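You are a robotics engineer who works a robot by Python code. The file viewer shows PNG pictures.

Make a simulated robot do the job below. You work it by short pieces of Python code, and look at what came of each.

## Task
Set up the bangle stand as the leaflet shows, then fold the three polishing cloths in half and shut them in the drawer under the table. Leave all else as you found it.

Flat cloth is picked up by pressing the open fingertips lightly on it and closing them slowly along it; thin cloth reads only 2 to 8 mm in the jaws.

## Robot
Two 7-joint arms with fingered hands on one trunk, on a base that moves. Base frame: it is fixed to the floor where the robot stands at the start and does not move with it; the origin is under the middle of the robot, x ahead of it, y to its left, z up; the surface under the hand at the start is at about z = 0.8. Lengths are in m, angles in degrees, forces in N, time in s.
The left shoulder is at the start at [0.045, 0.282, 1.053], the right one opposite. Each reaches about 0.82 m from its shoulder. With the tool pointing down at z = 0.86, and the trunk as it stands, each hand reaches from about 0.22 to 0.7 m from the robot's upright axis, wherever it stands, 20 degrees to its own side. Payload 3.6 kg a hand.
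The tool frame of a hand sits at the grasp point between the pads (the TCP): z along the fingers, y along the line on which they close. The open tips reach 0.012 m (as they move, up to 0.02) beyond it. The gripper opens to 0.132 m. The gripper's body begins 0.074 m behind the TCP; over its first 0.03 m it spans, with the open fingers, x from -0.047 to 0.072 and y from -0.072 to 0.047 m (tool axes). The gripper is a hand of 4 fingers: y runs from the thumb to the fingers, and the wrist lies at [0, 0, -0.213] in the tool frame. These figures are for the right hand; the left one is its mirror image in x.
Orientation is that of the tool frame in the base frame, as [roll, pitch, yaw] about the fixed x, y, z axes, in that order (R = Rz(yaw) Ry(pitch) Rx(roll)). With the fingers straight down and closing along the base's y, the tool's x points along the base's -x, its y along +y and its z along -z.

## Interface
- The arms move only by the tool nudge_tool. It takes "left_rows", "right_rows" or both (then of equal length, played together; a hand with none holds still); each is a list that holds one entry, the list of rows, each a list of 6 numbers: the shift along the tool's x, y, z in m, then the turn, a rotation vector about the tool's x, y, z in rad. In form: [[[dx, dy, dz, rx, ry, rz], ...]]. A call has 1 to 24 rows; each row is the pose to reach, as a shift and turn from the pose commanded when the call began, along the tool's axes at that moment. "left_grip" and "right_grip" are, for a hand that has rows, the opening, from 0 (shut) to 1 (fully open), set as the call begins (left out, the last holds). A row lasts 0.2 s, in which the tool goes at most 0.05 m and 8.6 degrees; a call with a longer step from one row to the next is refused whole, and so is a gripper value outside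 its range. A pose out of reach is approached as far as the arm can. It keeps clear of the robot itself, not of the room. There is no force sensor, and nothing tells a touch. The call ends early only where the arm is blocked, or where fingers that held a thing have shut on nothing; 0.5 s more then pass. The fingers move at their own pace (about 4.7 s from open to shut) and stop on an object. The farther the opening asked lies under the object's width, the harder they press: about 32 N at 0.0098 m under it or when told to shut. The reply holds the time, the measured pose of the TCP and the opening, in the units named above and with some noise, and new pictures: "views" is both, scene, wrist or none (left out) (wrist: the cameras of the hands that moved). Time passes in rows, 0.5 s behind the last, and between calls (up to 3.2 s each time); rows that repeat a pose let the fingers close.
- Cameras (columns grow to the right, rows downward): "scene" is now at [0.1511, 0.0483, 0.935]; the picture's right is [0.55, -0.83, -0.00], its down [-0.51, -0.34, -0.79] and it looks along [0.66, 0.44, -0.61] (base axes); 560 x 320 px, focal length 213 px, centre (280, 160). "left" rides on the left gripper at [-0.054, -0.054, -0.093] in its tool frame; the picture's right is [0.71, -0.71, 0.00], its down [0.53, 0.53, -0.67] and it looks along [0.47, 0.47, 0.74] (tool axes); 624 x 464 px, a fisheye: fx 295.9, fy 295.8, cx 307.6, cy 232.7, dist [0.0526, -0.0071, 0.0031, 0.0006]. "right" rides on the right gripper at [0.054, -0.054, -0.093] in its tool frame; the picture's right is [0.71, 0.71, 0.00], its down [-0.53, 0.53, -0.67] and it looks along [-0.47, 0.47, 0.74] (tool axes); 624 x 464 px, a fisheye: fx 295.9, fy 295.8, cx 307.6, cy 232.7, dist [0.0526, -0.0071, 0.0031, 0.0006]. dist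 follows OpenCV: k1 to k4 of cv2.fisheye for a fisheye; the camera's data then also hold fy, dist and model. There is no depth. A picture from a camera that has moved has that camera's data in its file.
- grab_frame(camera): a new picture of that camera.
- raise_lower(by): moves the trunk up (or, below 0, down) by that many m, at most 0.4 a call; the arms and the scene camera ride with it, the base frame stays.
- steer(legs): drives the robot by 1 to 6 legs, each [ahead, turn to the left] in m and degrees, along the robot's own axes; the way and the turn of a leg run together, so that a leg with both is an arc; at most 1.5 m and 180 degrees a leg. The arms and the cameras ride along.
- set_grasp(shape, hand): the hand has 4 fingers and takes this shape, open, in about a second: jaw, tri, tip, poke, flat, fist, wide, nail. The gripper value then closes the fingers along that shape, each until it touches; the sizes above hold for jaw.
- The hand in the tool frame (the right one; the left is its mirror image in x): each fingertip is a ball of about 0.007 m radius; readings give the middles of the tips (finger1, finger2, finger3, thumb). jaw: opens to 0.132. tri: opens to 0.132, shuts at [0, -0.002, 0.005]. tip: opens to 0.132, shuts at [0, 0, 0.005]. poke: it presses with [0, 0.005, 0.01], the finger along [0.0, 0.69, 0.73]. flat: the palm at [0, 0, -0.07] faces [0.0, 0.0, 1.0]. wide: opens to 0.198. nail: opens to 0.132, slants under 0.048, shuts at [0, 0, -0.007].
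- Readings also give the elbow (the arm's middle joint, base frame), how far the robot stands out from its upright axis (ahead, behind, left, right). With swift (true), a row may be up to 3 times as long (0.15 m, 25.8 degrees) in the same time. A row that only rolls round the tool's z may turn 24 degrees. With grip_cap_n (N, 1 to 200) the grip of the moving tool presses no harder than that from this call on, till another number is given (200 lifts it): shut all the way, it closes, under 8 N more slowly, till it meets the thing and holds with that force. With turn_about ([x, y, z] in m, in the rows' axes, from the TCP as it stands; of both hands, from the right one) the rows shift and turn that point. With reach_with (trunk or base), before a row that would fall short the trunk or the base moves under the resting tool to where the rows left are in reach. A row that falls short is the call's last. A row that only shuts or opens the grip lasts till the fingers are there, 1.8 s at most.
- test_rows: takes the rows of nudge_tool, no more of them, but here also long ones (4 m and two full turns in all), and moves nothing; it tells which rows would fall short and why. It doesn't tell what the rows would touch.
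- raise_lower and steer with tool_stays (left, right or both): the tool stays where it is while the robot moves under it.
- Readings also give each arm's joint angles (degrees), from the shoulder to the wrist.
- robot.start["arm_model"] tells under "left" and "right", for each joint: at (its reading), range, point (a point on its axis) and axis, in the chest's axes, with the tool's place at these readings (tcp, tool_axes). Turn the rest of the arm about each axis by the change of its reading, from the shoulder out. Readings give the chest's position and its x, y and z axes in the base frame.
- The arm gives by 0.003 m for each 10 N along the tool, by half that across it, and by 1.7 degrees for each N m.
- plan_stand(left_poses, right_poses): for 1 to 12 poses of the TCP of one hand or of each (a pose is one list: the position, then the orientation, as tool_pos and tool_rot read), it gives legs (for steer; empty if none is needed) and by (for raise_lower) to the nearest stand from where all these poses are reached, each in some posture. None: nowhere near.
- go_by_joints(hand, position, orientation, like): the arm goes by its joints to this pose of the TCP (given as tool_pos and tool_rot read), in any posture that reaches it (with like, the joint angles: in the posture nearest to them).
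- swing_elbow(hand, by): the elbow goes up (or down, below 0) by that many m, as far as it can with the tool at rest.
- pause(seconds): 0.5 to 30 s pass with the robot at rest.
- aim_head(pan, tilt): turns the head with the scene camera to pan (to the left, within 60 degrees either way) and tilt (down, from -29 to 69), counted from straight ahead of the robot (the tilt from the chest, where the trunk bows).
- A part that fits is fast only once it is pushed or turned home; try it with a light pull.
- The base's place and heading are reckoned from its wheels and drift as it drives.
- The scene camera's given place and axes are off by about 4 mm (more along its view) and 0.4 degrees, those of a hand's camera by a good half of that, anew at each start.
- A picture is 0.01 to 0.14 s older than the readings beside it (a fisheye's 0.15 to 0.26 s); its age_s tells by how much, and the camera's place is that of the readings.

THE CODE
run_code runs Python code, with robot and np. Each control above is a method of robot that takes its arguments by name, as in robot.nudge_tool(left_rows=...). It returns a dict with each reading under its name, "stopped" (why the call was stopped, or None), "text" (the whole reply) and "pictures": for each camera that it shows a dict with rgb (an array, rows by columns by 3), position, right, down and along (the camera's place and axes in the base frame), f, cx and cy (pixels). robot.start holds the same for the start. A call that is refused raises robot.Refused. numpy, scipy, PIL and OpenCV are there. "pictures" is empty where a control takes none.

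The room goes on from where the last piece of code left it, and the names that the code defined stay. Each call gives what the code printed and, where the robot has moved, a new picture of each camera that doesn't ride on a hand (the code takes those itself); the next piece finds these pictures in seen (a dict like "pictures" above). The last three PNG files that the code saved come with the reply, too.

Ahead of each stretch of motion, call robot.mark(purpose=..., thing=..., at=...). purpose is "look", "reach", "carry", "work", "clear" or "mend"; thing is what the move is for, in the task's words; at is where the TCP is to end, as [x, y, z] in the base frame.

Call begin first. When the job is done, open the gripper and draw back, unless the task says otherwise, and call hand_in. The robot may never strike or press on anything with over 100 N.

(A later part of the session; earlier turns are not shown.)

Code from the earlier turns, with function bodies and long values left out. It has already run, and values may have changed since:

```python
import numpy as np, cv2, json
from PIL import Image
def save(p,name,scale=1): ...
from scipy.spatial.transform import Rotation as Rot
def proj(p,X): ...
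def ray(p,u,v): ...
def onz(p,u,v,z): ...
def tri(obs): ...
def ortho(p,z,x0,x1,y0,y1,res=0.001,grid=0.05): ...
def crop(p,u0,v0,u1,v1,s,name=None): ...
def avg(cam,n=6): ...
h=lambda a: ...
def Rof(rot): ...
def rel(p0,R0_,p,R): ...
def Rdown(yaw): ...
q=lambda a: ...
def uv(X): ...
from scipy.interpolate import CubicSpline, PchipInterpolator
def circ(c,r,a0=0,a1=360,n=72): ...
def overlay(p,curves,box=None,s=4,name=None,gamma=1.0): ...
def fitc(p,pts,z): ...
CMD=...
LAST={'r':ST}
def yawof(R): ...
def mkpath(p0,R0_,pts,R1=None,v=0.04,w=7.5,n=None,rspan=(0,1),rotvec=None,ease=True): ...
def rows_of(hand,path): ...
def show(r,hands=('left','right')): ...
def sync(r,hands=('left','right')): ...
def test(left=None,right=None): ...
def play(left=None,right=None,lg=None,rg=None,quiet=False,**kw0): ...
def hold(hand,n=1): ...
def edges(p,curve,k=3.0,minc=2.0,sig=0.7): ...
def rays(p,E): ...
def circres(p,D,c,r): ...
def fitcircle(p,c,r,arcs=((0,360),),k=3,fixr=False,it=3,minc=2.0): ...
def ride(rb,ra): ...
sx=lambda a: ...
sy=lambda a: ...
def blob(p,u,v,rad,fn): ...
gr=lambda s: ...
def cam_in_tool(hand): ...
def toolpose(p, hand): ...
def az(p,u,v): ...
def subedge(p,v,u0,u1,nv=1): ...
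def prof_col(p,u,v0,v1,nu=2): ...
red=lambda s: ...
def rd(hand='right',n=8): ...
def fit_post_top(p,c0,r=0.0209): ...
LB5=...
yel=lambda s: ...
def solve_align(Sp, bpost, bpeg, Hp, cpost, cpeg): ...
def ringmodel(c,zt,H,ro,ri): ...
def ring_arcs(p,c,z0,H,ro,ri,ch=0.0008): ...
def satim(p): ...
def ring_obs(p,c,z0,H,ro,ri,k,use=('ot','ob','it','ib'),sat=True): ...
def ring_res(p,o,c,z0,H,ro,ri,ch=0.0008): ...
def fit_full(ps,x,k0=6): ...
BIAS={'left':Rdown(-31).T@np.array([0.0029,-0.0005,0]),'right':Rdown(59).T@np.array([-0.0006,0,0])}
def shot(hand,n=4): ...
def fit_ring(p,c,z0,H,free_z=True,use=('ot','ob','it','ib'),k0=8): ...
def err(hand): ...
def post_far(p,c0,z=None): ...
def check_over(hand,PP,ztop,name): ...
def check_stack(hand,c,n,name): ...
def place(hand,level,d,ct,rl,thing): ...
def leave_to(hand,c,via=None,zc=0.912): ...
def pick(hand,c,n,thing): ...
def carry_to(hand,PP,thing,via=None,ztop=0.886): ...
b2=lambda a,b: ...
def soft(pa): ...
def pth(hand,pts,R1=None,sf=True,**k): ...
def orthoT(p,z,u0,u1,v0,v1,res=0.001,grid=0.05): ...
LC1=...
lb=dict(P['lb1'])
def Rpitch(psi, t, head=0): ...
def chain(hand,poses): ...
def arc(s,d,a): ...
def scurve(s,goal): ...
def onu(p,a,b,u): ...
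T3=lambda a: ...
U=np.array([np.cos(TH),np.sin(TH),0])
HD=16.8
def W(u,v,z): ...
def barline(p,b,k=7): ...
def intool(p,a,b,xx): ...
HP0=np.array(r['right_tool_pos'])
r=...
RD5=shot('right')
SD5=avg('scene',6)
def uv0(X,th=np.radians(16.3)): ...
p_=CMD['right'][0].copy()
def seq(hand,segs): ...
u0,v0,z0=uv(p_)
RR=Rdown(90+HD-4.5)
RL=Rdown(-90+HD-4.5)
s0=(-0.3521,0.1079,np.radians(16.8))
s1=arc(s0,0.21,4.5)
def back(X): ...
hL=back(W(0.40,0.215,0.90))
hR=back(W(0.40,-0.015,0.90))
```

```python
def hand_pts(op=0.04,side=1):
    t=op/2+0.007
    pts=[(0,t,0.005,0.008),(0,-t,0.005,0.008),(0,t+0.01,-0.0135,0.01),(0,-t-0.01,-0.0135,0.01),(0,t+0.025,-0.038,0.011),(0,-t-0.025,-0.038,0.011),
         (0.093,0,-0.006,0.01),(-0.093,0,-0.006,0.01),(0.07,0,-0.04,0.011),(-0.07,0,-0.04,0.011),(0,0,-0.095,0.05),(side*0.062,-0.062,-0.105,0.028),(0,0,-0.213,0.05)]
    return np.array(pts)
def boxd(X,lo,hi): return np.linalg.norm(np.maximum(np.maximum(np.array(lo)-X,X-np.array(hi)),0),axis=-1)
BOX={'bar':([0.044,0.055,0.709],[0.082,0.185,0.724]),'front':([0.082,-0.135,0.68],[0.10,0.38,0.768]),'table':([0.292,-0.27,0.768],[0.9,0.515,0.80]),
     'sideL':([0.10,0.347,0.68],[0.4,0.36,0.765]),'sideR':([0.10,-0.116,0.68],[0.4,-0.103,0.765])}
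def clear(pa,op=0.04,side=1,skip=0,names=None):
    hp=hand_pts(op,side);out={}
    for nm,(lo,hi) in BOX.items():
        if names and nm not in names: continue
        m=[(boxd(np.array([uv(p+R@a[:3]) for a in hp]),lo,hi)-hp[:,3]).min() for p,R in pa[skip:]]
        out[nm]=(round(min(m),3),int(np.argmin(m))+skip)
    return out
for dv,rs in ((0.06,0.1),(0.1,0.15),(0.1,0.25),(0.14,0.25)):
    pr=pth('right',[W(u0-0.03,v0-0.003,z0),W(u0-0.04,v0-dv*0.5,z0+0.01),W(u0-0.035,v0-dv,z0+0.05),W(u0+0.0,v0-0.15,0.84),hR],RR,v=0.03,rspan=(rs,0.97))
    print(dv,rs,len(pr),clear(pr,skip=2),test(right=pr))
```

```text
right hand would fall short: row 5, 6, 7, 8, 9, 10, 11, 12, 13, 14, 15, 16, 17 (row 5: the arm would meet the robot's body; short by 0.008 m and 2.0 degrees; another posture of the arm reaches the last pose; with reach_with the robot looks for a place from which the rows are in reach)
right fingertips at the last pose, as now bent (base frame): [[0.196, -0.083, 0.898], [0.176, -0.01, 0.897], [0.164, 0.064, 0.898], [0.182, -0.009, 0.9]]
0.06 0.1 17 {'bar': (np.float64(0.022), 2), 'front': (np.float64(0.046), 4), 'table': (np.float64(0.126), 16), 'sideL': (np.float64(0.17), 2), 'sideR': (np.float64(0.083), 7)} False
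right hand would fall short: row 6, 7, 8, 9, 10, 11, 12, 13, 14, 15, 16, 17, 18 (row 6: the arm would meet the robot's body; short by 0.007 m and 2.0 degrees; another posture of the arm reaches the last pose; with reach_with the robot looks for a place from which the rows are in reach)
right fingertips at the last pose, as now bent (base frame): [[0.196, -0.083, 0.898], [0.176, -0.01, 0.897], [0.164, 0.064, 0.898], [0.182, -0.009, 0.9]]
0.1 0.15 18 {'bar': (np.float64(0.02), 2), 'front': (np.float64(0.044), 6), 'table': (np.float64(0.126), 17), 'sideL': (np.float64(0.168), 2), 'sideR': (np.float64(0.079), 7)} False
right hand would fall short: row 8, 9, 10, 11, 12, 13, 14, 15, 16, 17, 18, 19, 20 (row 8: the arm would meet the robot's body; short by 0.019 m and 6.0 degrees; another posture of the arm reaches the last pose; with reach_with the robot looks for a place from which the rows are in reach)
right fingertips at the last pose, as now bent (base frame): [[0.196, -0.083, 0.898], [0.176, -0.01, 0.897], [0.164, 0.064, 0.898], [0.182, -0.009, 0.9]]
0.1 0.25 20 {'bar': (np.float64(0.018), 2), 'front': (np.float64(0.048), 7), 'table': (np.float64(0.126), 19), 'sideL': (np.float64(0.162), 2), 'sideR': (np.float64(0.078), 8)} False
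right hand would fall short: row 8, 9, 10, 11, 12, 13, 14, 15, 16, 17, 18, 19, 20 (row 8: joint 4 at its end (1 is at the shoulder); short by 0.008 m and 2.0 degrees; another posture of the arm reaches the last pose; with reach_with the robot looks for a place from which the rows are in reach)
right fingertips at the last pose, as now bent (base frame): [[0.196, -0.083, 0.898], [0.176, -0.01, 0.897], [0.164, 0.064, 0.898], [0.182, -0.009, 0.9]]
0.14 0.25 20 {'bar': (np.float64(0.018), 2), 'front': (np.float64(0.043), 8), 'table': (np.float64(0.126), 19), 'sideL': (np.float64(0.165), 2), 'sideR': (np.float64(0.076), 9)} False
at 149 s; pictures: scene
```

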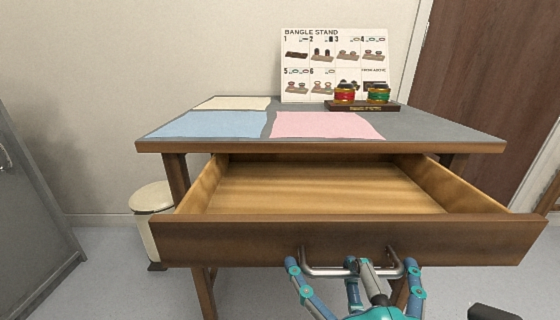

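```python
def lerp_path(keys,ns):
    out=[]
    for (p0_,R0_),(p1,R1),n in zip(keys[:-1],keys[1:],ns):
        rv=Rot.from_matrix(R1@R0_.T).as_rotvec()
        out+=[(p0_+(p1-p0_)*(i+1)/n,Rot.from_rotvec(rv*(i+1)/n).as_matrix()@R0_) for i in range(n)]
    return out
def spline_path(keys,ns):
    ts=np.r_[0,np.cumsum(ns)];Pp=PchipInterpolator(ts,np.array([k[0] for k in keys]))
    Rb=keys[0][1];rv=PchipInterpolator(ts,np.array([Rot.from_matrix(k[1]@Rb.T).as_rotvec() for k in keys]))
    return [(Pp(t),Rot.from_rotvec(rv(t)).as_matrix()@Rb) for t in range(1,ts[-1]+1)]
def maxstep(hand,pa):
    pa=[CMD[hand]]+pa
    return round(max(np.linalg.norm(a[0]-b[0]) for a,b in zip(pa[:-1],pa[1:])),4),round(max(np.degrees(Rot.from_matrix(a[1]@b[1].T).magnitude()) for a,b in zip(pa[:-1],pa[1:])),1)
BOX['bar']=([0.044,0.055,0.709],[0.056,0.185,0.724])
for d1 in (0.004,0.012):
    keys=[CMD['right'],(W(u0-d1,v0,z0+0.004),Rpitch(90,50,HD)),(W(u0-d1-0.014,v0-0.005,z0+0.04),Rpitch(90,28,HD)),(W(u0+0.01,v0-0.06,0.835),Rpitch(90,8,HD-2)),(hR,RR)]
    pr=spline_path(keys,[5,3,4,6])
    print(d1,len(pr),maxstep('right',pr),clear(pr,op=0.04),test(right=pr))
```

```text
0.004 18 (np.float64(0.0341), np.float64(7.7)) {'bar': (np.float64(0.009), 0), 'front': (np.float64(0.006), 4), 'table': (np.float64(0.126), 17), 'sideL': (np.float64(0.136), 0), 'sideR': (np.float64(0.099), 12)} True
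0.012 18 (np.float64(0.0334), np.float64(7.7)) {'bar': (np.float64(0.005), 4), 'front': (np.float64(0.013), 2), 'table': (np.float64(0.126), 17), 'sideL': (np.float64(0.136), 0), 'sideR': (np.float64(0.098), 12)} True
at 149 s; pictures: scene
```

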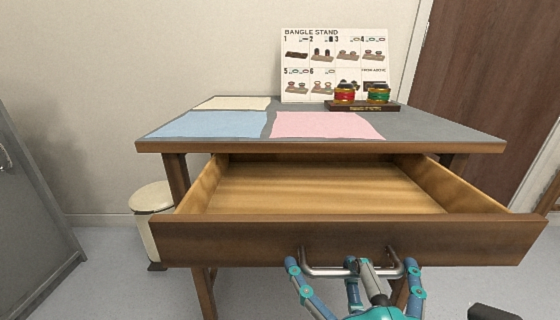

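```python
d1=0.009
robot.mark(purpose="clear",thing="drawer handle",at=np.round(hR,3).tolist())
r=play(right=hold('right',1),rg=0.04)
r=robot.set_grasp(shape='tip',hand='left');LAST['r']=r
keys=[CMD['right'],(W(u0-d1,v0,z0+0.004),Rpitch(90,50,HD)),(W(u0-d1-0.014,v0-0.005,z0+0.04),Rpitch(90,28,HD)),(W(u0+0.01,v0-0.06,0.835),Rpitch(90,8,HD-2)),(hR,RR)]
pr=spline_path(keys,[5,3,4,6])
pa=pth('left',[hL],RL,n=len(pr))
print(maxstep('left',pa),min(np.linalg.norm(a[0]-b[0]) for a,b in zip(pa,pr)))
robot.mark(purpose="reach",thing="pink cloth",at=np.round(hR,3).tolist())
if test(pa,pr):
    r=play(pa,pr,lg=0.05);print(r['left_fingertips'],r['right_fingertips'],r['stands out'])
```

```text
right [0.0124, 0.1277, 0.717] [-95.1, 0.2, -73.1] err mm [-2.1 -0.7  2.1] deg [0.2 0.2 0.1] grip 0.039 q [44.2, 21.6, -106.9, 112.0, -49.3, -113.6, -74.2]
  t 150.1 stopped None
(np.float64(0.0277), np.float64(4.4)) 0.1992926769008714
left [0.1314, 0.2154, 0.9007] [-180.0, -0.2, 102.4] err mm [-0.9  0.2  0.7] deg [0.2 0.  0.1] grip 0.0511 q [96.9, 13.9, -66.5, 65.0, 88.5, -96.4, 65.9]
right [0.1802, -0.0096, 0.9017] [179.8, 0.0, -77.4] err mm [-1.  -0.1  1.7] deg [-0.   0.2  0.3] grip 0.0386 q [73.3, 61.8, -52.1, 103.2, 90.6, -101.3, -119.8]
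  t 155.4 stopped None
[[-0.094, -0.0009, -0.008], [-0.0001, 0.0313, 0.0049], [0.0953, 0.0, -0.0091], [0.0, -0.0319, 0.0055]] [[0.0952, -0.0004, -0.0081], [-0.0004, 0.0273, 0.0059], [-0.0948, -0.0004, -0.0083], [0.0006, -0.0267, 0.0047]] [0.55, 0.26, 0.35, 0.56]
at 155 s; pictures: scene
```

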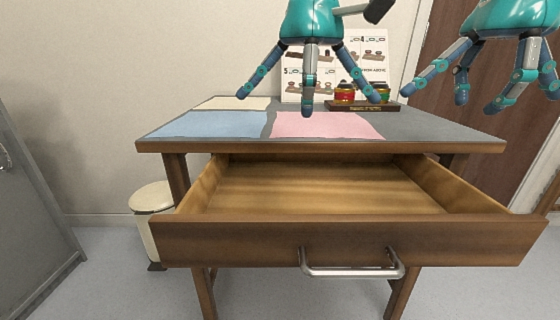

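```python
S=avg('scene',4);print(uv(onu(S,T3(1040),T3(822),0.047)),[uv(onz(S,T3(a),T3(b),0.7765)) for a,b in ((447,665),(1646,662))])
rb=LAST['r']
robot.mark(purpose="reach",thing="pink cloth",at=np.round(W(0.40,-0.015,0.90),3).tolist())
r=robot.steer(legs=[[0.21,4.5]]);LAST['r']=r;ride(rb,r);show(r);print(r['robot x, y, heading'],r['stopped'],uv([*r['robot x, y, heading'][:2],0]))
r2=robot.aim_head(pan=-6,tilt=36)
SE=avg('scene',8);save(SE,'c1.png',3)
LE=shot('left');RE=shot('right');save(LE,'c2.png',1.6);save(RE,'c3.png',1.6)
```

```text
[0.047  0.1271 0.7211] [array([0.0773, 0.3724, 0.7765]), array([ 0.0795, -0.1282,  0.7765])]
left [0.3228, 0.3181, 0.9008] [180.0, -0.2, 106.8] err mm [-0.9  0.1  0.7] deg [0.2 0.1 0.1] grip 0.0511 q [96.9, 13.9, -66.5, 65.1, 88.5, -96.4, 65.9]
right [0.3882, 0.0974, 0.9015] [179.8, 0.0, -73.1] err mm [-1.  -0.2  1.7] deg [-0.1  0.2  0.3] grip 0.0386 q [73.3, 61.8, -52.1, 103.3, 90.5, -101.3, -119.7]
  t 157.7 stopped None
[-0.1478, 0.1767, 21.1] None [-0.0904  0.2119  0.    ]
at 159 s; pictures: scene, c1.png, c2.png, c3.png
```

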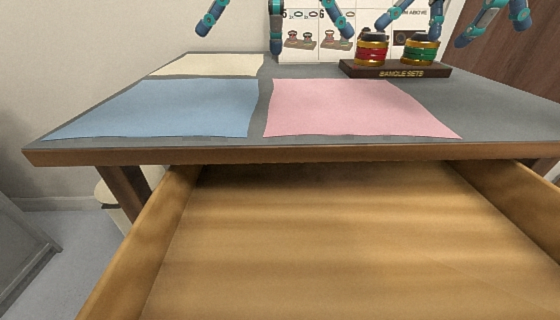

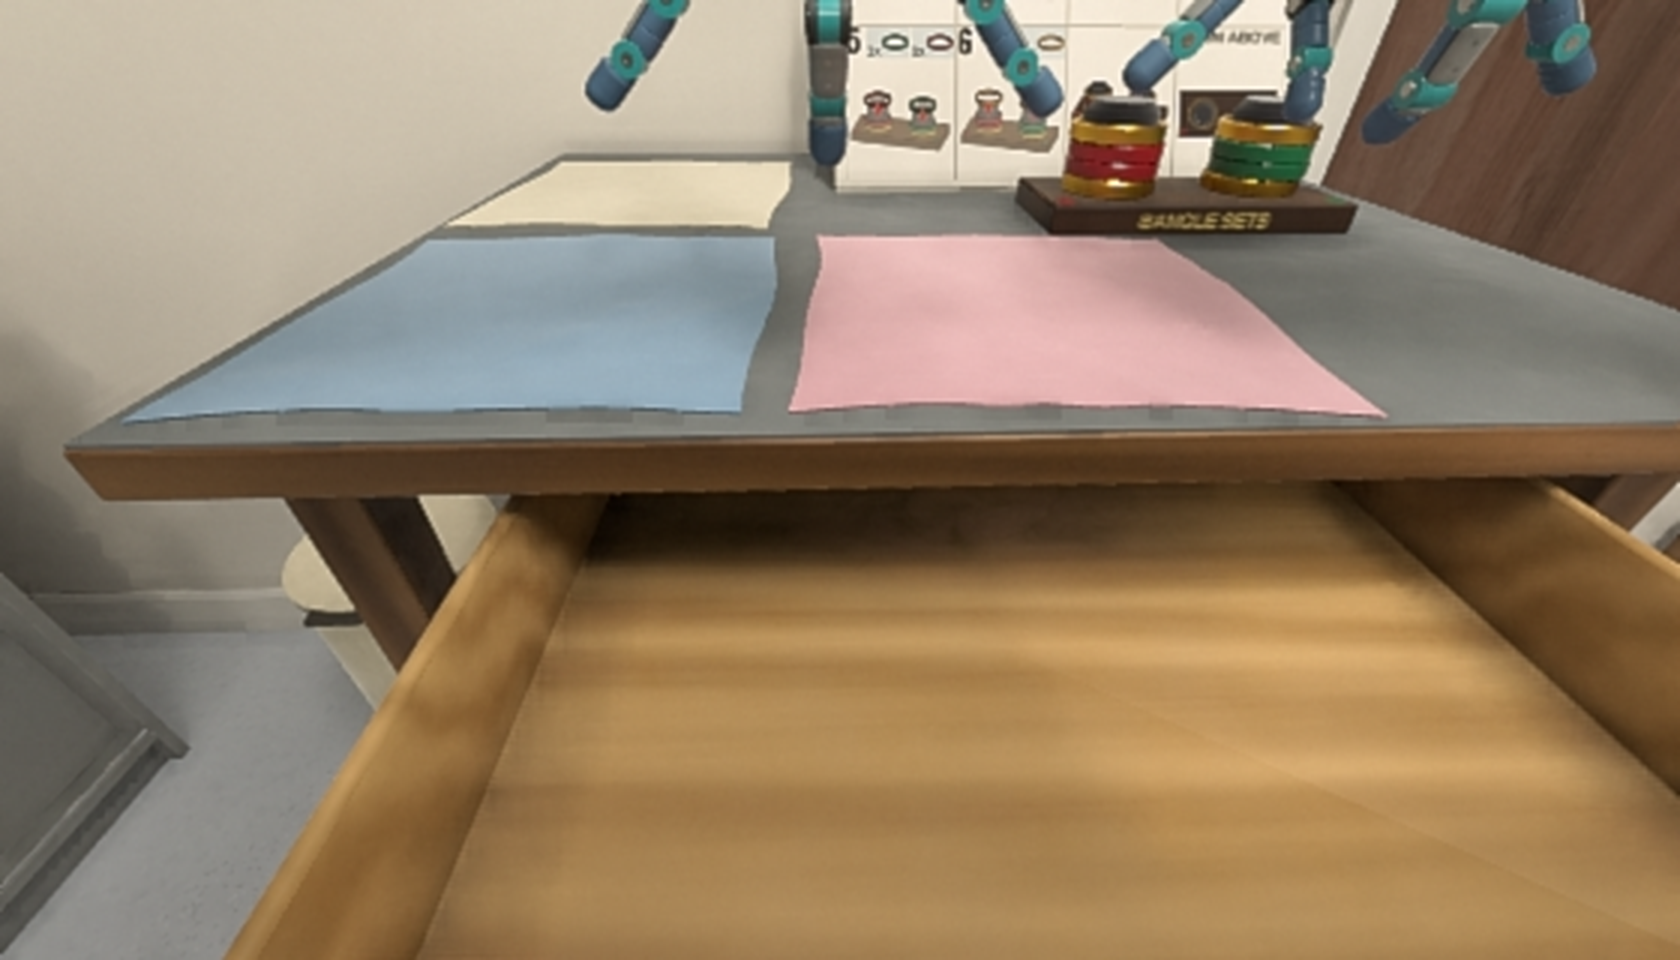

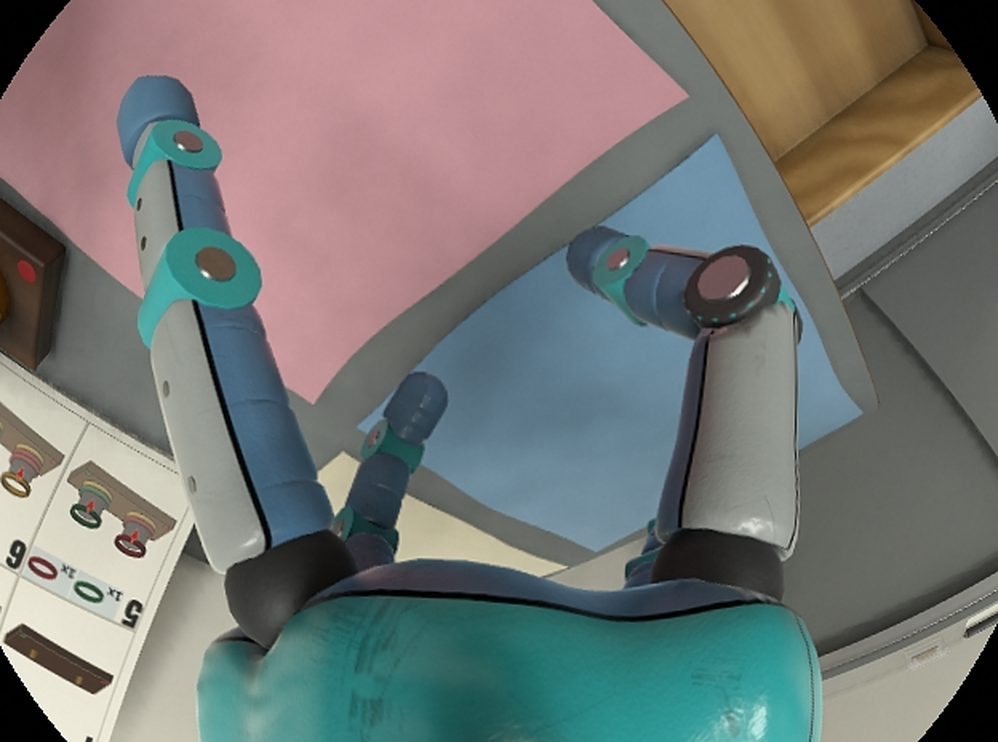

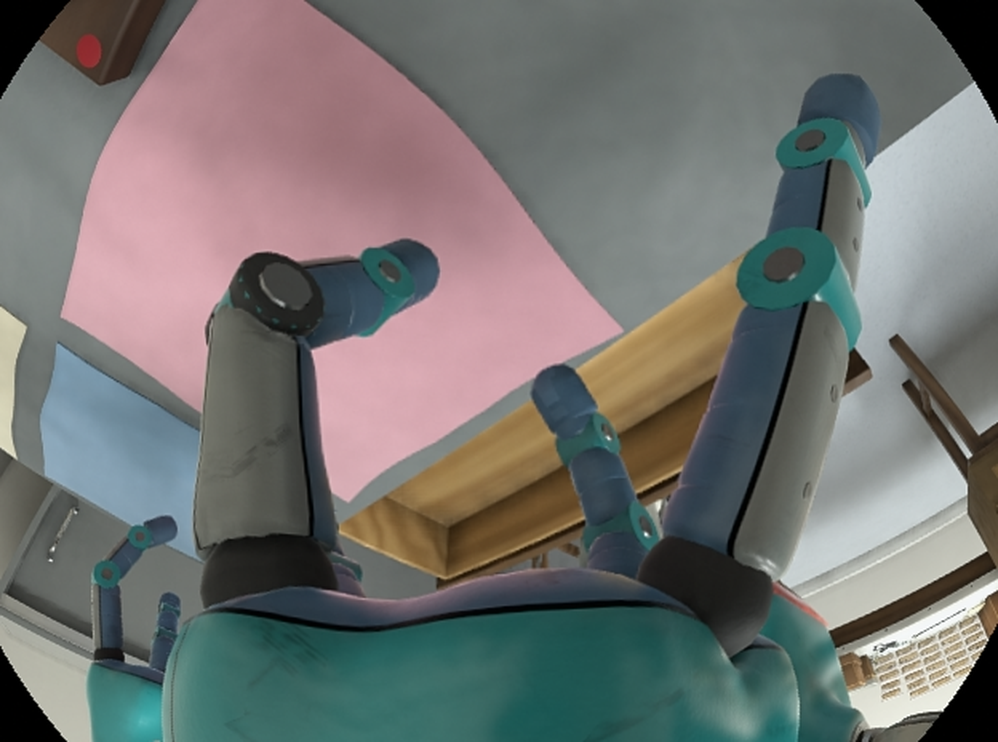

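```python
k16=lambda a:(a+.5)/1.6-.5
for z in (0.800,0.803,0.806):
    c=[uv(onz(LE,k16(a),k16(b),z))[:2] for a,b in ((689,96),(313,404),(717,133),(358,428),(863,413),(596,552),(345,451))]
    print('L',z,np.round(c,4).tolist(),np.linalg.norm(c[0]-c[1]),np.linalg.norm(c[2]-c[3]),np.linalg.norm(c[2]-c[4]))
    c=[uv(onz(RE,k16(a),k16(b),z))[:2] for a,b in ((623,331),(351,502),(62,317))]
    print('R',z,np.round(c,4).tolist(),np.linalg.norm(c[0]-c[1]),np.linalg.norm(c[2]-c[1]))
    c=[uv(onz(SE,T3(a),T3(b),z+0.003))[:2] for a,b in ((790,411),(1387,415),(1158,240),(818,235))]
    print('S',z+0.003,np.round(c,4).tolist())
Image.fromarray(np.hstack([orthoT(LE,0.805,0.05,0.65,-0.1,0.55,0.0008),orthoT(RE,0.801,0.05,0.65,-0.2,0.45,0.0008)])).save('c3.png')
print('drawer corner',uv(tri([(LE,k16(925),k16(45)),(RE,k16(449),k16(526))])[0]),tri([(LE,k16(925),k16(45)),(RE,k16(449),k16(526))])[1])
```

```text
L 0.8 [[0.3097, 0.2293], [0.5668, 0.2194], [0.3088, 0.2501], [0.5645, 0.252], [0.3047, 0.5034], [0.5604, 0.5026], [0.5915, 0.2589]] 0.25723013277542506 0.2557907530277829 0.2533986231128097
R 0.8 [[0.3005, -0.0177], [0.3098, 0.2262], [0.5578, 0.213]] 0.243985018692976 0.24833661120211695
S 0.803 [[0.3154, 0.2323], [0.3047, -0.0221], [0.5662, -0.0372], [0.5872, 0.2203]]
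L 0.803 [[0.3103, 0.2281], [0.5634, 0.2184], [0.3094, 0.2486], [0.5612, 0.2505], [0.3053, 0.498], [0.5571, 0.4972], [0.5878, 0.2573]] 0.2532501318009317 0.2518330228997744 0.2494779052869369
R 0.803 [[0.3028, -0.0185], [0.312, 0.2216], [0.5562, 0.2086]] 0.24022566497745665 0.24451020756871625
S 0.806 [[0.3101, 0.232], [0.2997, -0.0169], [0.5555, -0.0317], [0.576, 0.2202]]
L 0.806 [[0.3109, 0.227], [0.56, 0.2174], [0.31, 0.2471], [0.5578, 0.249], [0.306, 0.4926], [0.5538, 0.4918], [0.584, 0.2557]] 0.2492701308264384 0.24787529277176573 0.2455571874610639
R 0.806 [[0.3052, -0.0193], [0.3142, 0.217], [0.5546, 0.2042]] 0.23646631126193743 0.2406838039353155
S 0.809 [[0.3049, 0.2316], [0.2947, -0.0117], [0.5448, -0.0261], [0.5648, 0.2202]]
drawer corner [0.1113 0.3434 0.6936] [[-1.0, 0.8], [0.6, 0.4]]
at 159 s; pictures: c3.png
```

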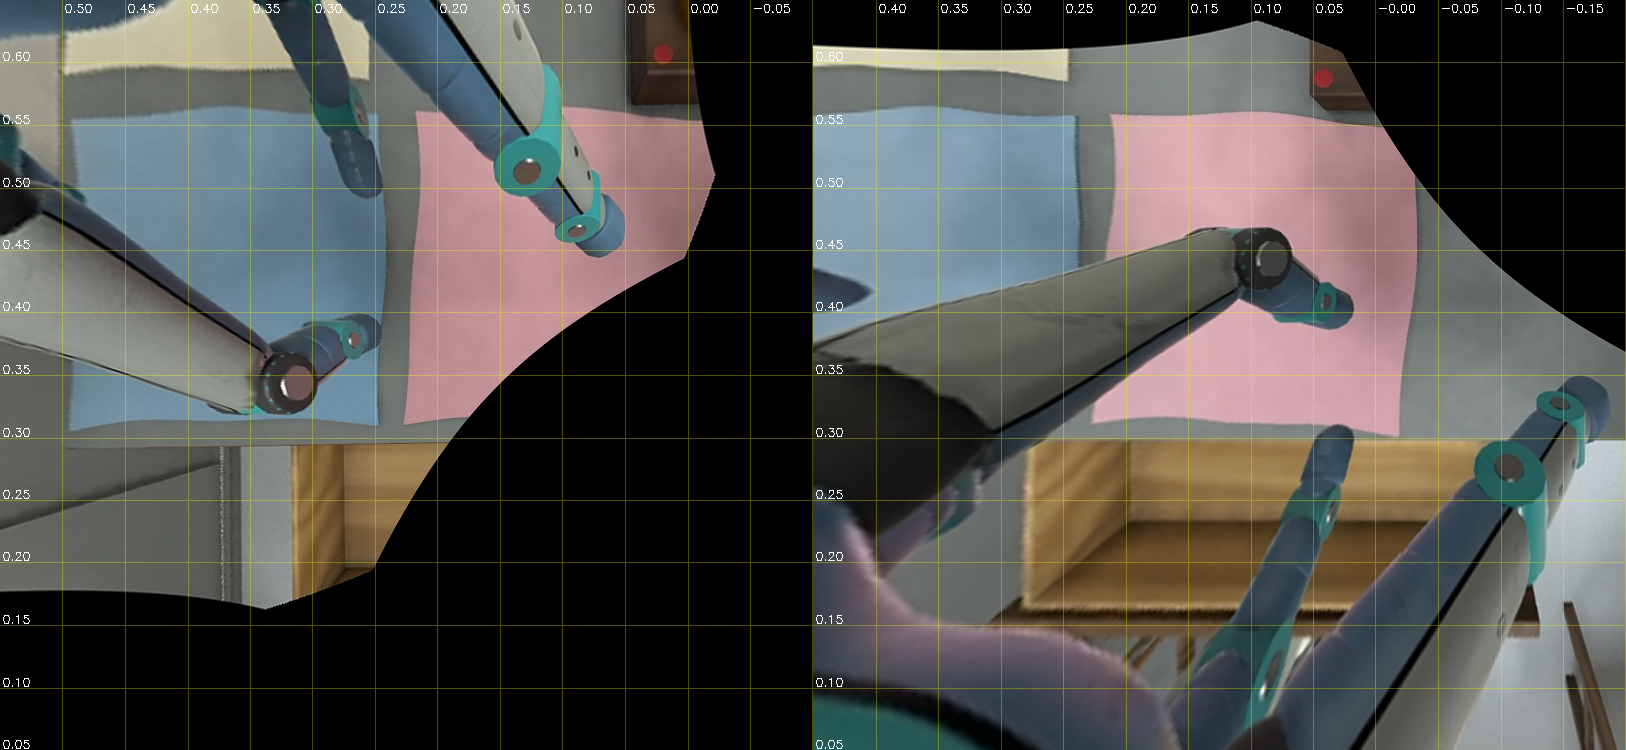

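```python
for dy in (2.3,6,10):
    RLp,RRp=Rdown(-90+HD+dy),Rdown(90+HD+dy)
    tl,tr=W(0.435,0.201,0.8145)+[0.001,0,0],W(0.4265,-0.013,0.807)+[0.001,0,0]
    pa=pth('left',[W(0.43,0.203,0.85),tl+[0,0,0.008]],RLp,v=0.025,sf=False)+[(tl+[0,0,0.003],RLp),(tl,RLp),(tl,RLp)]
    pr=pth('right',[W(0.423,-0.014,0.845),tr+[0,0,0.008]],RRp,n=len(pa)-3,sf=False)+[(tr+[0,0,0.003],RRp),(tr,RRp),(tr,RRp)]
    ok=test(pa,pr);print(dy,ok)
    if ok and dy>=6: break
robot.mark(purpose="reach",thing="pink cloth",at=np.round(tr,3).tolist())
if ok:
    r=play(pa,pr,lg=0.045,rg=0.045,grip_cap_n=200);print(r['left_fingertips'],r['right_fingertips'])
    S=avg('scene',4);crop(S,200,0,520,170,5,'c1.png');L_=shot('left');R_=shot('right');save(L_,'c2.png',1.5);save(R_,'c3.png',1.5)
    print(L_['tcp']-CMD['left'][0],R_['tcp']-CMD['right'][0])
```

```text
2.3 True
6 True
left [0.3578, 0.3186, 0.8164] [179.9, -0.3, 113.0] err mm [-1.5  0.4  1.9] deg [0.3 0.  0.2] grip 0.0452 q [91.7, 4.9, -69.9, 47.9, 82.7, -88.9, 62.0]
right [0.4111, 0.1105, 0.81] [179.6, 0.1, -66.8] err mm [-2.  -0.3  3. ] deg [-0.1  0.4  0.4] grip 0.0441 q [66.8, 55.7, -57.2, 95.8, 81.2, -93.0, -130.7]
  t 160.9 stopped None
[[-0.0939, -0.0002, -0.0073], [-0.0001, 0.0288, 0.0049], [0.0944, 0.0002, -0.008], [-0.0001, -0.0295, 0.0039]] [[0.0952, -0.0004, -0.0081], [-0.0002, 0.0291, 0.0052], [-0.0948, -0.0004, -0.0083], [0.0006, -0.0298, 0.0057]]
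[-0.0017 -0.0003  0.0025] [-0.002   0.0004  0.0032]
at 161 s; pictures: scene, c1.png, c2.png, c3.png
```

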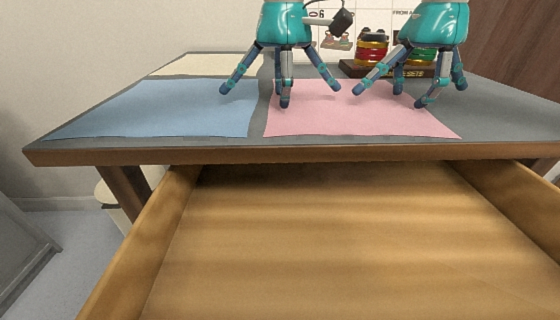

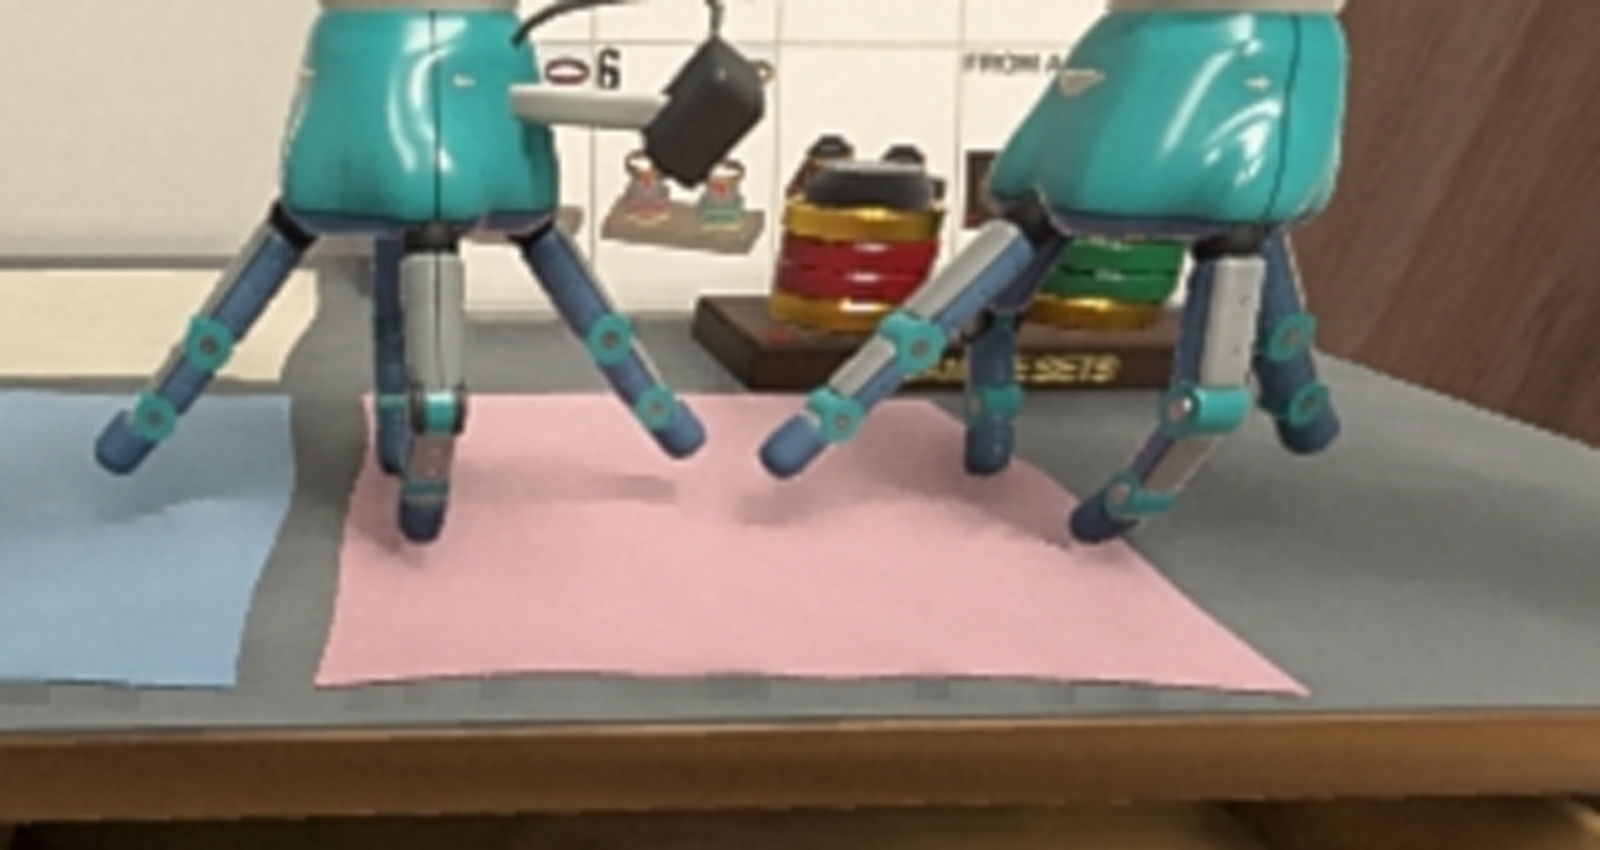

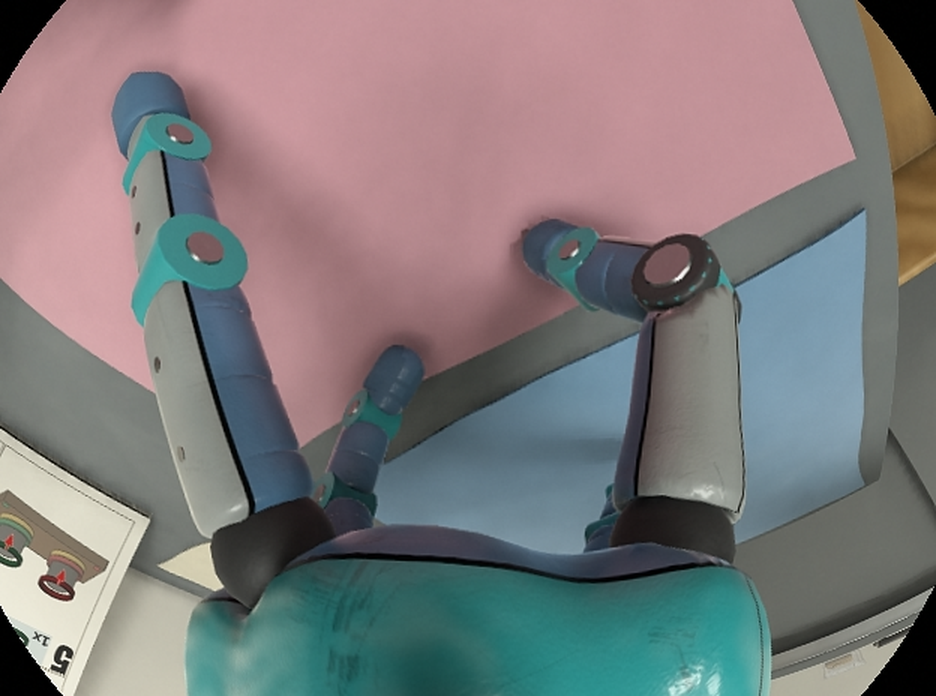

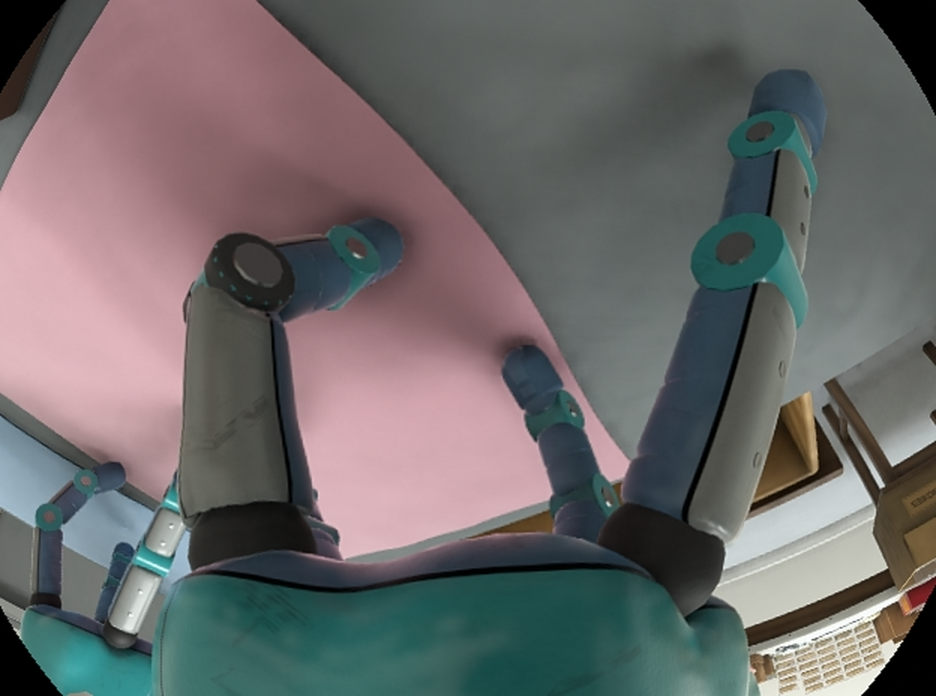

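```python
robot.mark(purpose="reach",thing="pink cloth",at=np.round(tr,3).tolist())
tl=tl-[0,0,0.001];tr=tr-[0,0,0.001]
r=play([(tl,RLp)]*8,[(tr,RRp)]*8,lg=0.0,rg=0.0);print(r['left_fingertips'],r['right_fingertips'])
S=avg('scene',4);crop(S,200,0,520,170,5,'c1.png');L_=shot('left');R_=shot('right');save(L_,'c2.png',1.5);save(R_,'c3.png',1.5)
```

```text
STOPPED clock: 162.7
left_tool_pos: [0.3583, 0.3186, 0.8144]
left_tool_rot: [-180.0, -0.3, 113.0]
left_grip_width: 0.0105
left_shape: tip
left_fingertips: [[-0.0911, 0.0005, -0.0067], [0.0001, 0.0037, -0.0007], [0.0934, 0.0004, -0.0062], [-0.0001, -0.013, 0.003]]
left_joint angles: [91.6, 4.8, -70.0, 47.8, 82.6, -88.8, 61.9]
left_elbow: [0.1151, 0.475, 1.0401]
right_tool_pos: [0.4112, 0.1107, 0.8072]
right_tool_rot: [179.7, 0.1, -66.8]
right_grip_width: 0.0168
right_shape: tip
right_fingertips: [[0.0861, 0.0002, -0.0013], [-0.0003, 0.0058, -0.0027], [-0.0876, -0.0004, -0.0025], [0.0, -0.0009, -0.0005]]
right_joint angles: [66.6, 55.7, -57.3, 95.8, 81.0, -92.8, -130.7]
right_elbow: [0.2968, -0.1551, 1.0139]
left joints allow a turn about the tool's z of: [230.0, -110.0]
right joints allow a turn about the tool's z of: [310.0, -40.0]
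trunk travel left (down, up): [-0.332, 0.344]
robot x, y, heading: [-0.1478, 0.1767, 21.1]
stands out: [0.58, 0.26, 0.35, 0.54]
chest position: [-0.1334, 0.1844, 1.0544]
chest axes: [[0.9301, 0.3597, -0.0748], [-0.3607, 0.9327, 0.0001], [0.0698, 0.0269, 0.9972]]
head pan, tilt: [-6.0, 36.1]
stopped in row 8 (left hand): the held thing left the tool; the commanded pose is now the measured one
left [0.3583, 0.3186, 0.8144] [-180.0, -0.3, 113.0] err mm [-1.   0.4  0.9] deg [0.3 0.1 0.2] grip 0.0105 q [91.6, 4.8, -70.0, 47.8, 82.6, -88.8, 61.9]
right [0.4112, 0.1107, 0.8072] [179.7, 0.1, -66.8] err mm [-1.9 -0.1  1.2] deg [-0.   0.3  0.4] grip 0.0168 q [66.6, 55.7, -57.3, 95.8, 81.0, -92.8, -130.7]
  t 162.7 stopped stopped in row 8 (left hand): the held thing left the tool; the commanded pose is now the measured one
[[-0.0911, 0.0005, -0.0067], [0.0001, 0.0037, -0.0007], [0.0934, 0.0004, -0.0062], [-0.0001, -0.013, 0.003]] [[0.0861, 0.0002, -0.0013], [-0.0003, 0.0058, -0.0027], [-0.0876, -0.0004, -0.0025], [0.0, -0.0009, -0.0005]]
at 164 s; pictures: scene, c1.png, c2.png, c3.png
```

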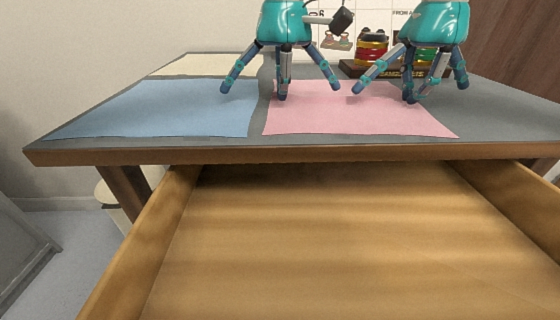

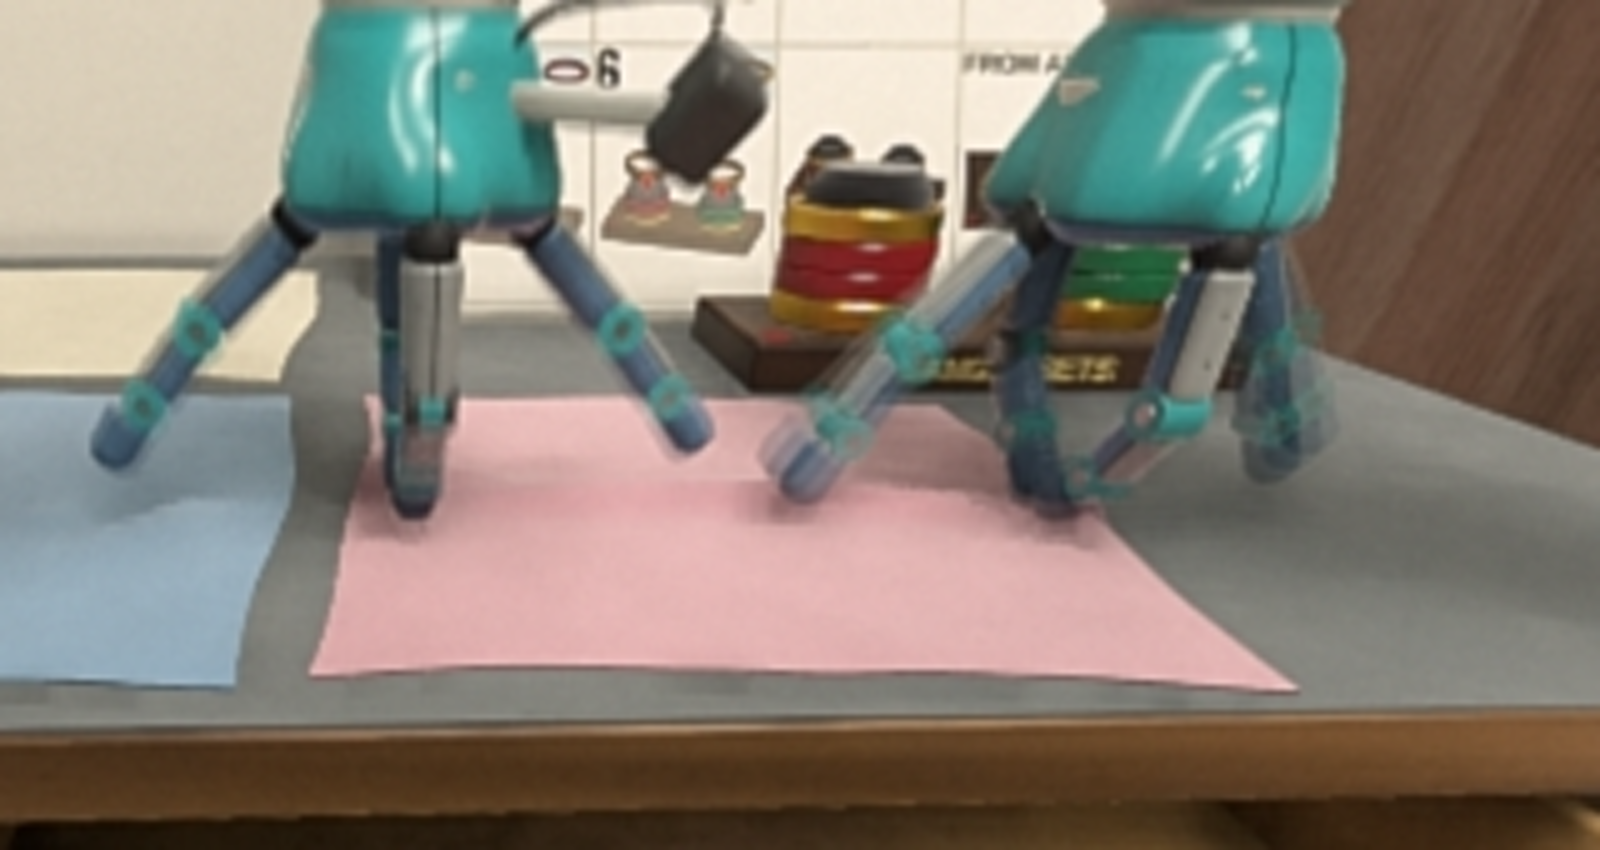

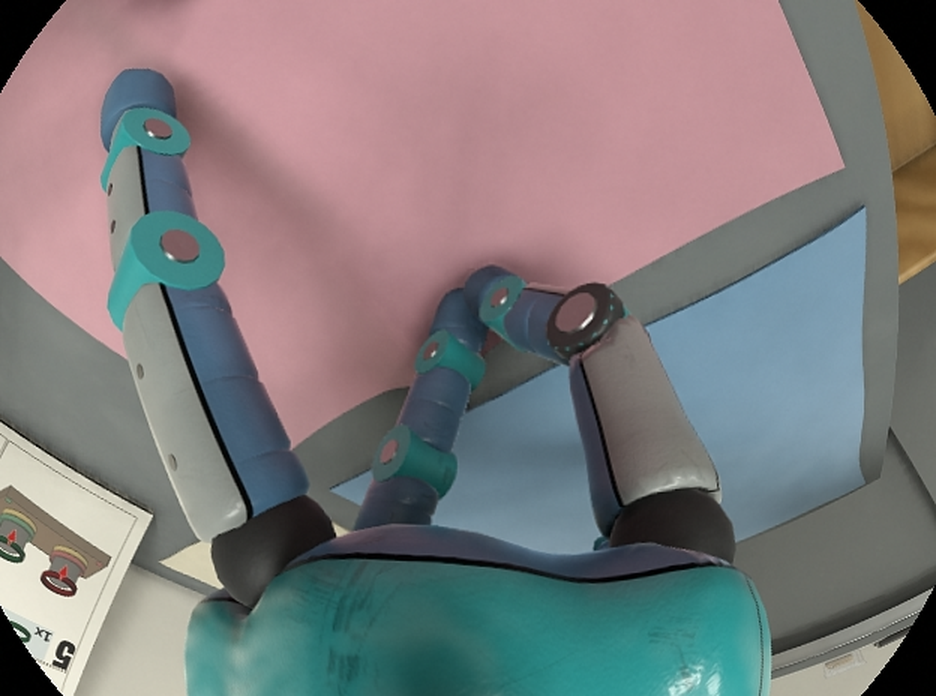

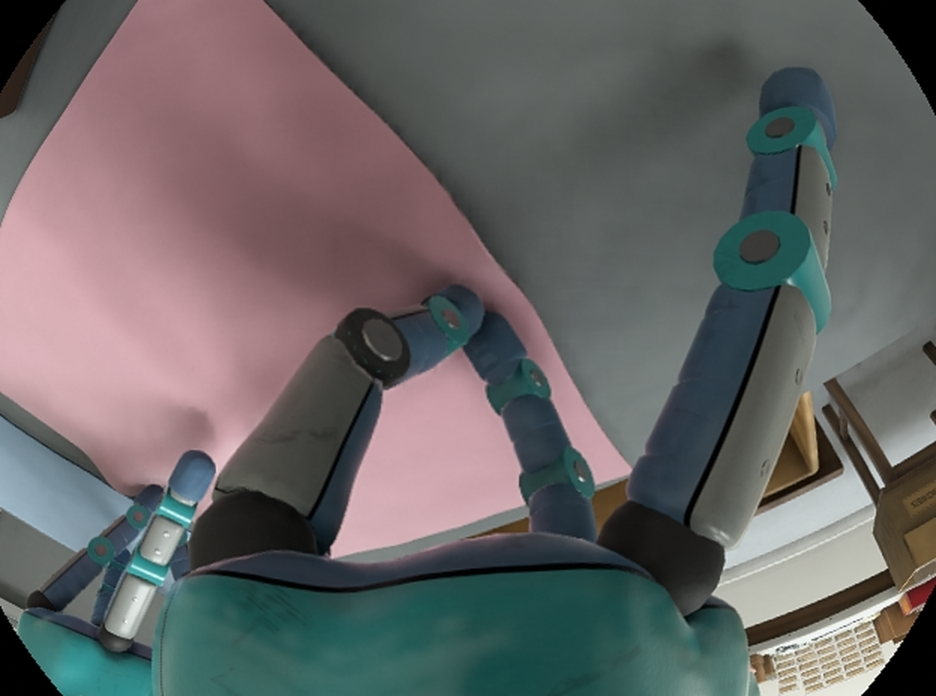

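```python
for hd in ('left','right'):
    CMD[hd]=(np.array(r[hd+'_tool_pos']),CMD[hd][1]);CMD[hd]=(CMD[hd][0],Rof(r[hd+'_tool_rot']))
robot.mark(purpose="mend",thing="pink cloth",at=np.round(tr,3).tolist())
tl2=W(0.437,0.200,0.825)+[0.001,0,0];tr2=W(0.428,-0.011,0.819)+[0.001,0,0]
r=play([(tl2,RLp)]*7,[(tr2,RRp)]*7,lg=0.05,rg=0.05);print(r['left_fingertips'],r['right_fingertips'])
def errs(n=6): return [round((shot(hd,n)['tcp'][2]-CMD[hd][0][2])*1000,1) for hd in ('left','right')]
E0=errs();print('free',E0)
tl2[2]=0.8168-E0[0]/1000-0.004;tr2[2]=0.8102-E0[1]/1000-0.004
r=play(pth('left',[tl2],n=4),pth('right',[tr2],n=4));print(r['left_fingertips'],r['right_fingertips'],errs())
S=avg('scene',4);a=crop(S,240,50,480,150,5)
r=play(hold('left',3),hold('right',3),lg=0.036,rg=0.036);print(r['left_fingertips'],r['right_fingertips'],errs())
S=avg('scene',4);b=crop(S,240,50,480,150,5);Image.fromarray(np.vstack([a,b])).save('c1.png')
L_=shot('left');R_=shot('right');save(L_,'c2.png',1.5);save(R_,'c3.png',1.5)
```

```text
left [0.3612, 0.318, 0.8255] [-180.0, -0.3, 113.0] err mm [-0.3  0.2  0.5] deg [0.3 0.1 0.2] grip 0.0491 q [92.7, 4.5, -69.3, 46.5, 83.0, -89.7, 61.2]
right [0.414, 0.1125, 0.8194] [-180.0, 0.0, -67.3] err mm [ 0.1 -0.7  0.4] deg [ 0.  -0.  -0.1] grip 0.0488 q [67.8, 55.8, -56.7, 95.6, 81.6, -93.8, -130.2]
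  t 165.3 stopped None
[[-0.0958, -0.0004, -0.0088], [-0.0002, 0.0321, 0.006], [0.0946, 0.0002, -0.0088], [0.0001, -0.0319, 0.0054]] [[0.0901, 0.0003, -0.0026], [0.0011, 0.0318, 0.0064], [-0.0932, -0.0004, -0.006], [0.0004, -0.0313, 0.005]]
free [np.float64(0.7), np.float64(0.7)]
left [0.3612, 0.318, 0.8253] [-180.0, -0.3, 113.0] err mm [-0.3  0.2 13.2] deg [0.3 0.1 0.2] grip 0.0491 q [92.7, 4.5, -69.3, 46.5, 83.0, -89.7, 61.2]
right [0.4139, 0.1125, 0.8193] [-180.0, 0.0, -67.3] err mm [-0.  -0.7 13.8] deg [ 0.  -0.  -0.1] grip 0.0488 q [67.7, 55.8, -56.7, 95.6, 81.6, -93.8, -130.2]
  t 166.2 stopped None
[[-0.0958, -0.0004, -0.0088], [-0.0002, 0.0321, 0.006], [0.0946, 0.0002, -0.0088], [0.0001, -0.0319, 0.0054]] [[0.0901, 0.0003, -0.0026], [0.0011, 0.0318, 0.0064], [-0.0932, -0.0004, -0.006], [0.0004, -0.0313, 0.005]] [np.float64(13.5), np.float64(14.0)]
left [0.3612, 0.318, 0.8253] [-180.0, -0.3, 113.0] err mm [-0.3  0.2 13.2] deg [0.3 0.1 0.2] grip 0.0371 q [92.7, 4.4, -69.3, 46.5, 83.0, -89.7, 61.2]
right [0.4139, 0.1126, 0.8193] [-180.0, 0.0, -67.3] err mm [-0.  -0.6 13.8] deg [ 0.  -0.  -0.1] grip 0.0355 q [67.7, 55.7, -56.7, 95.6, 81.6, -93.8, -130.2]
  t 167.7 stopped None
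[[-0.094, -0.0002, -0.0063], [-0.0006, 0.0256, 0.0051], [0.0928, 0.0001, -0.0068], [0.0001, -0.0253, 0.0053]] [[0.0925, 0.0004, -0.0068], [-0.0006, 0.0244, 0.0047], [-0.0956, -0.0006, -0.0099], [0.0004, -0.0241, 0.0055]] [np.float64(13.4), np.float64(14.0)]
at 168 s; pictures: scene, c1.png, c2.png, c3.png
```

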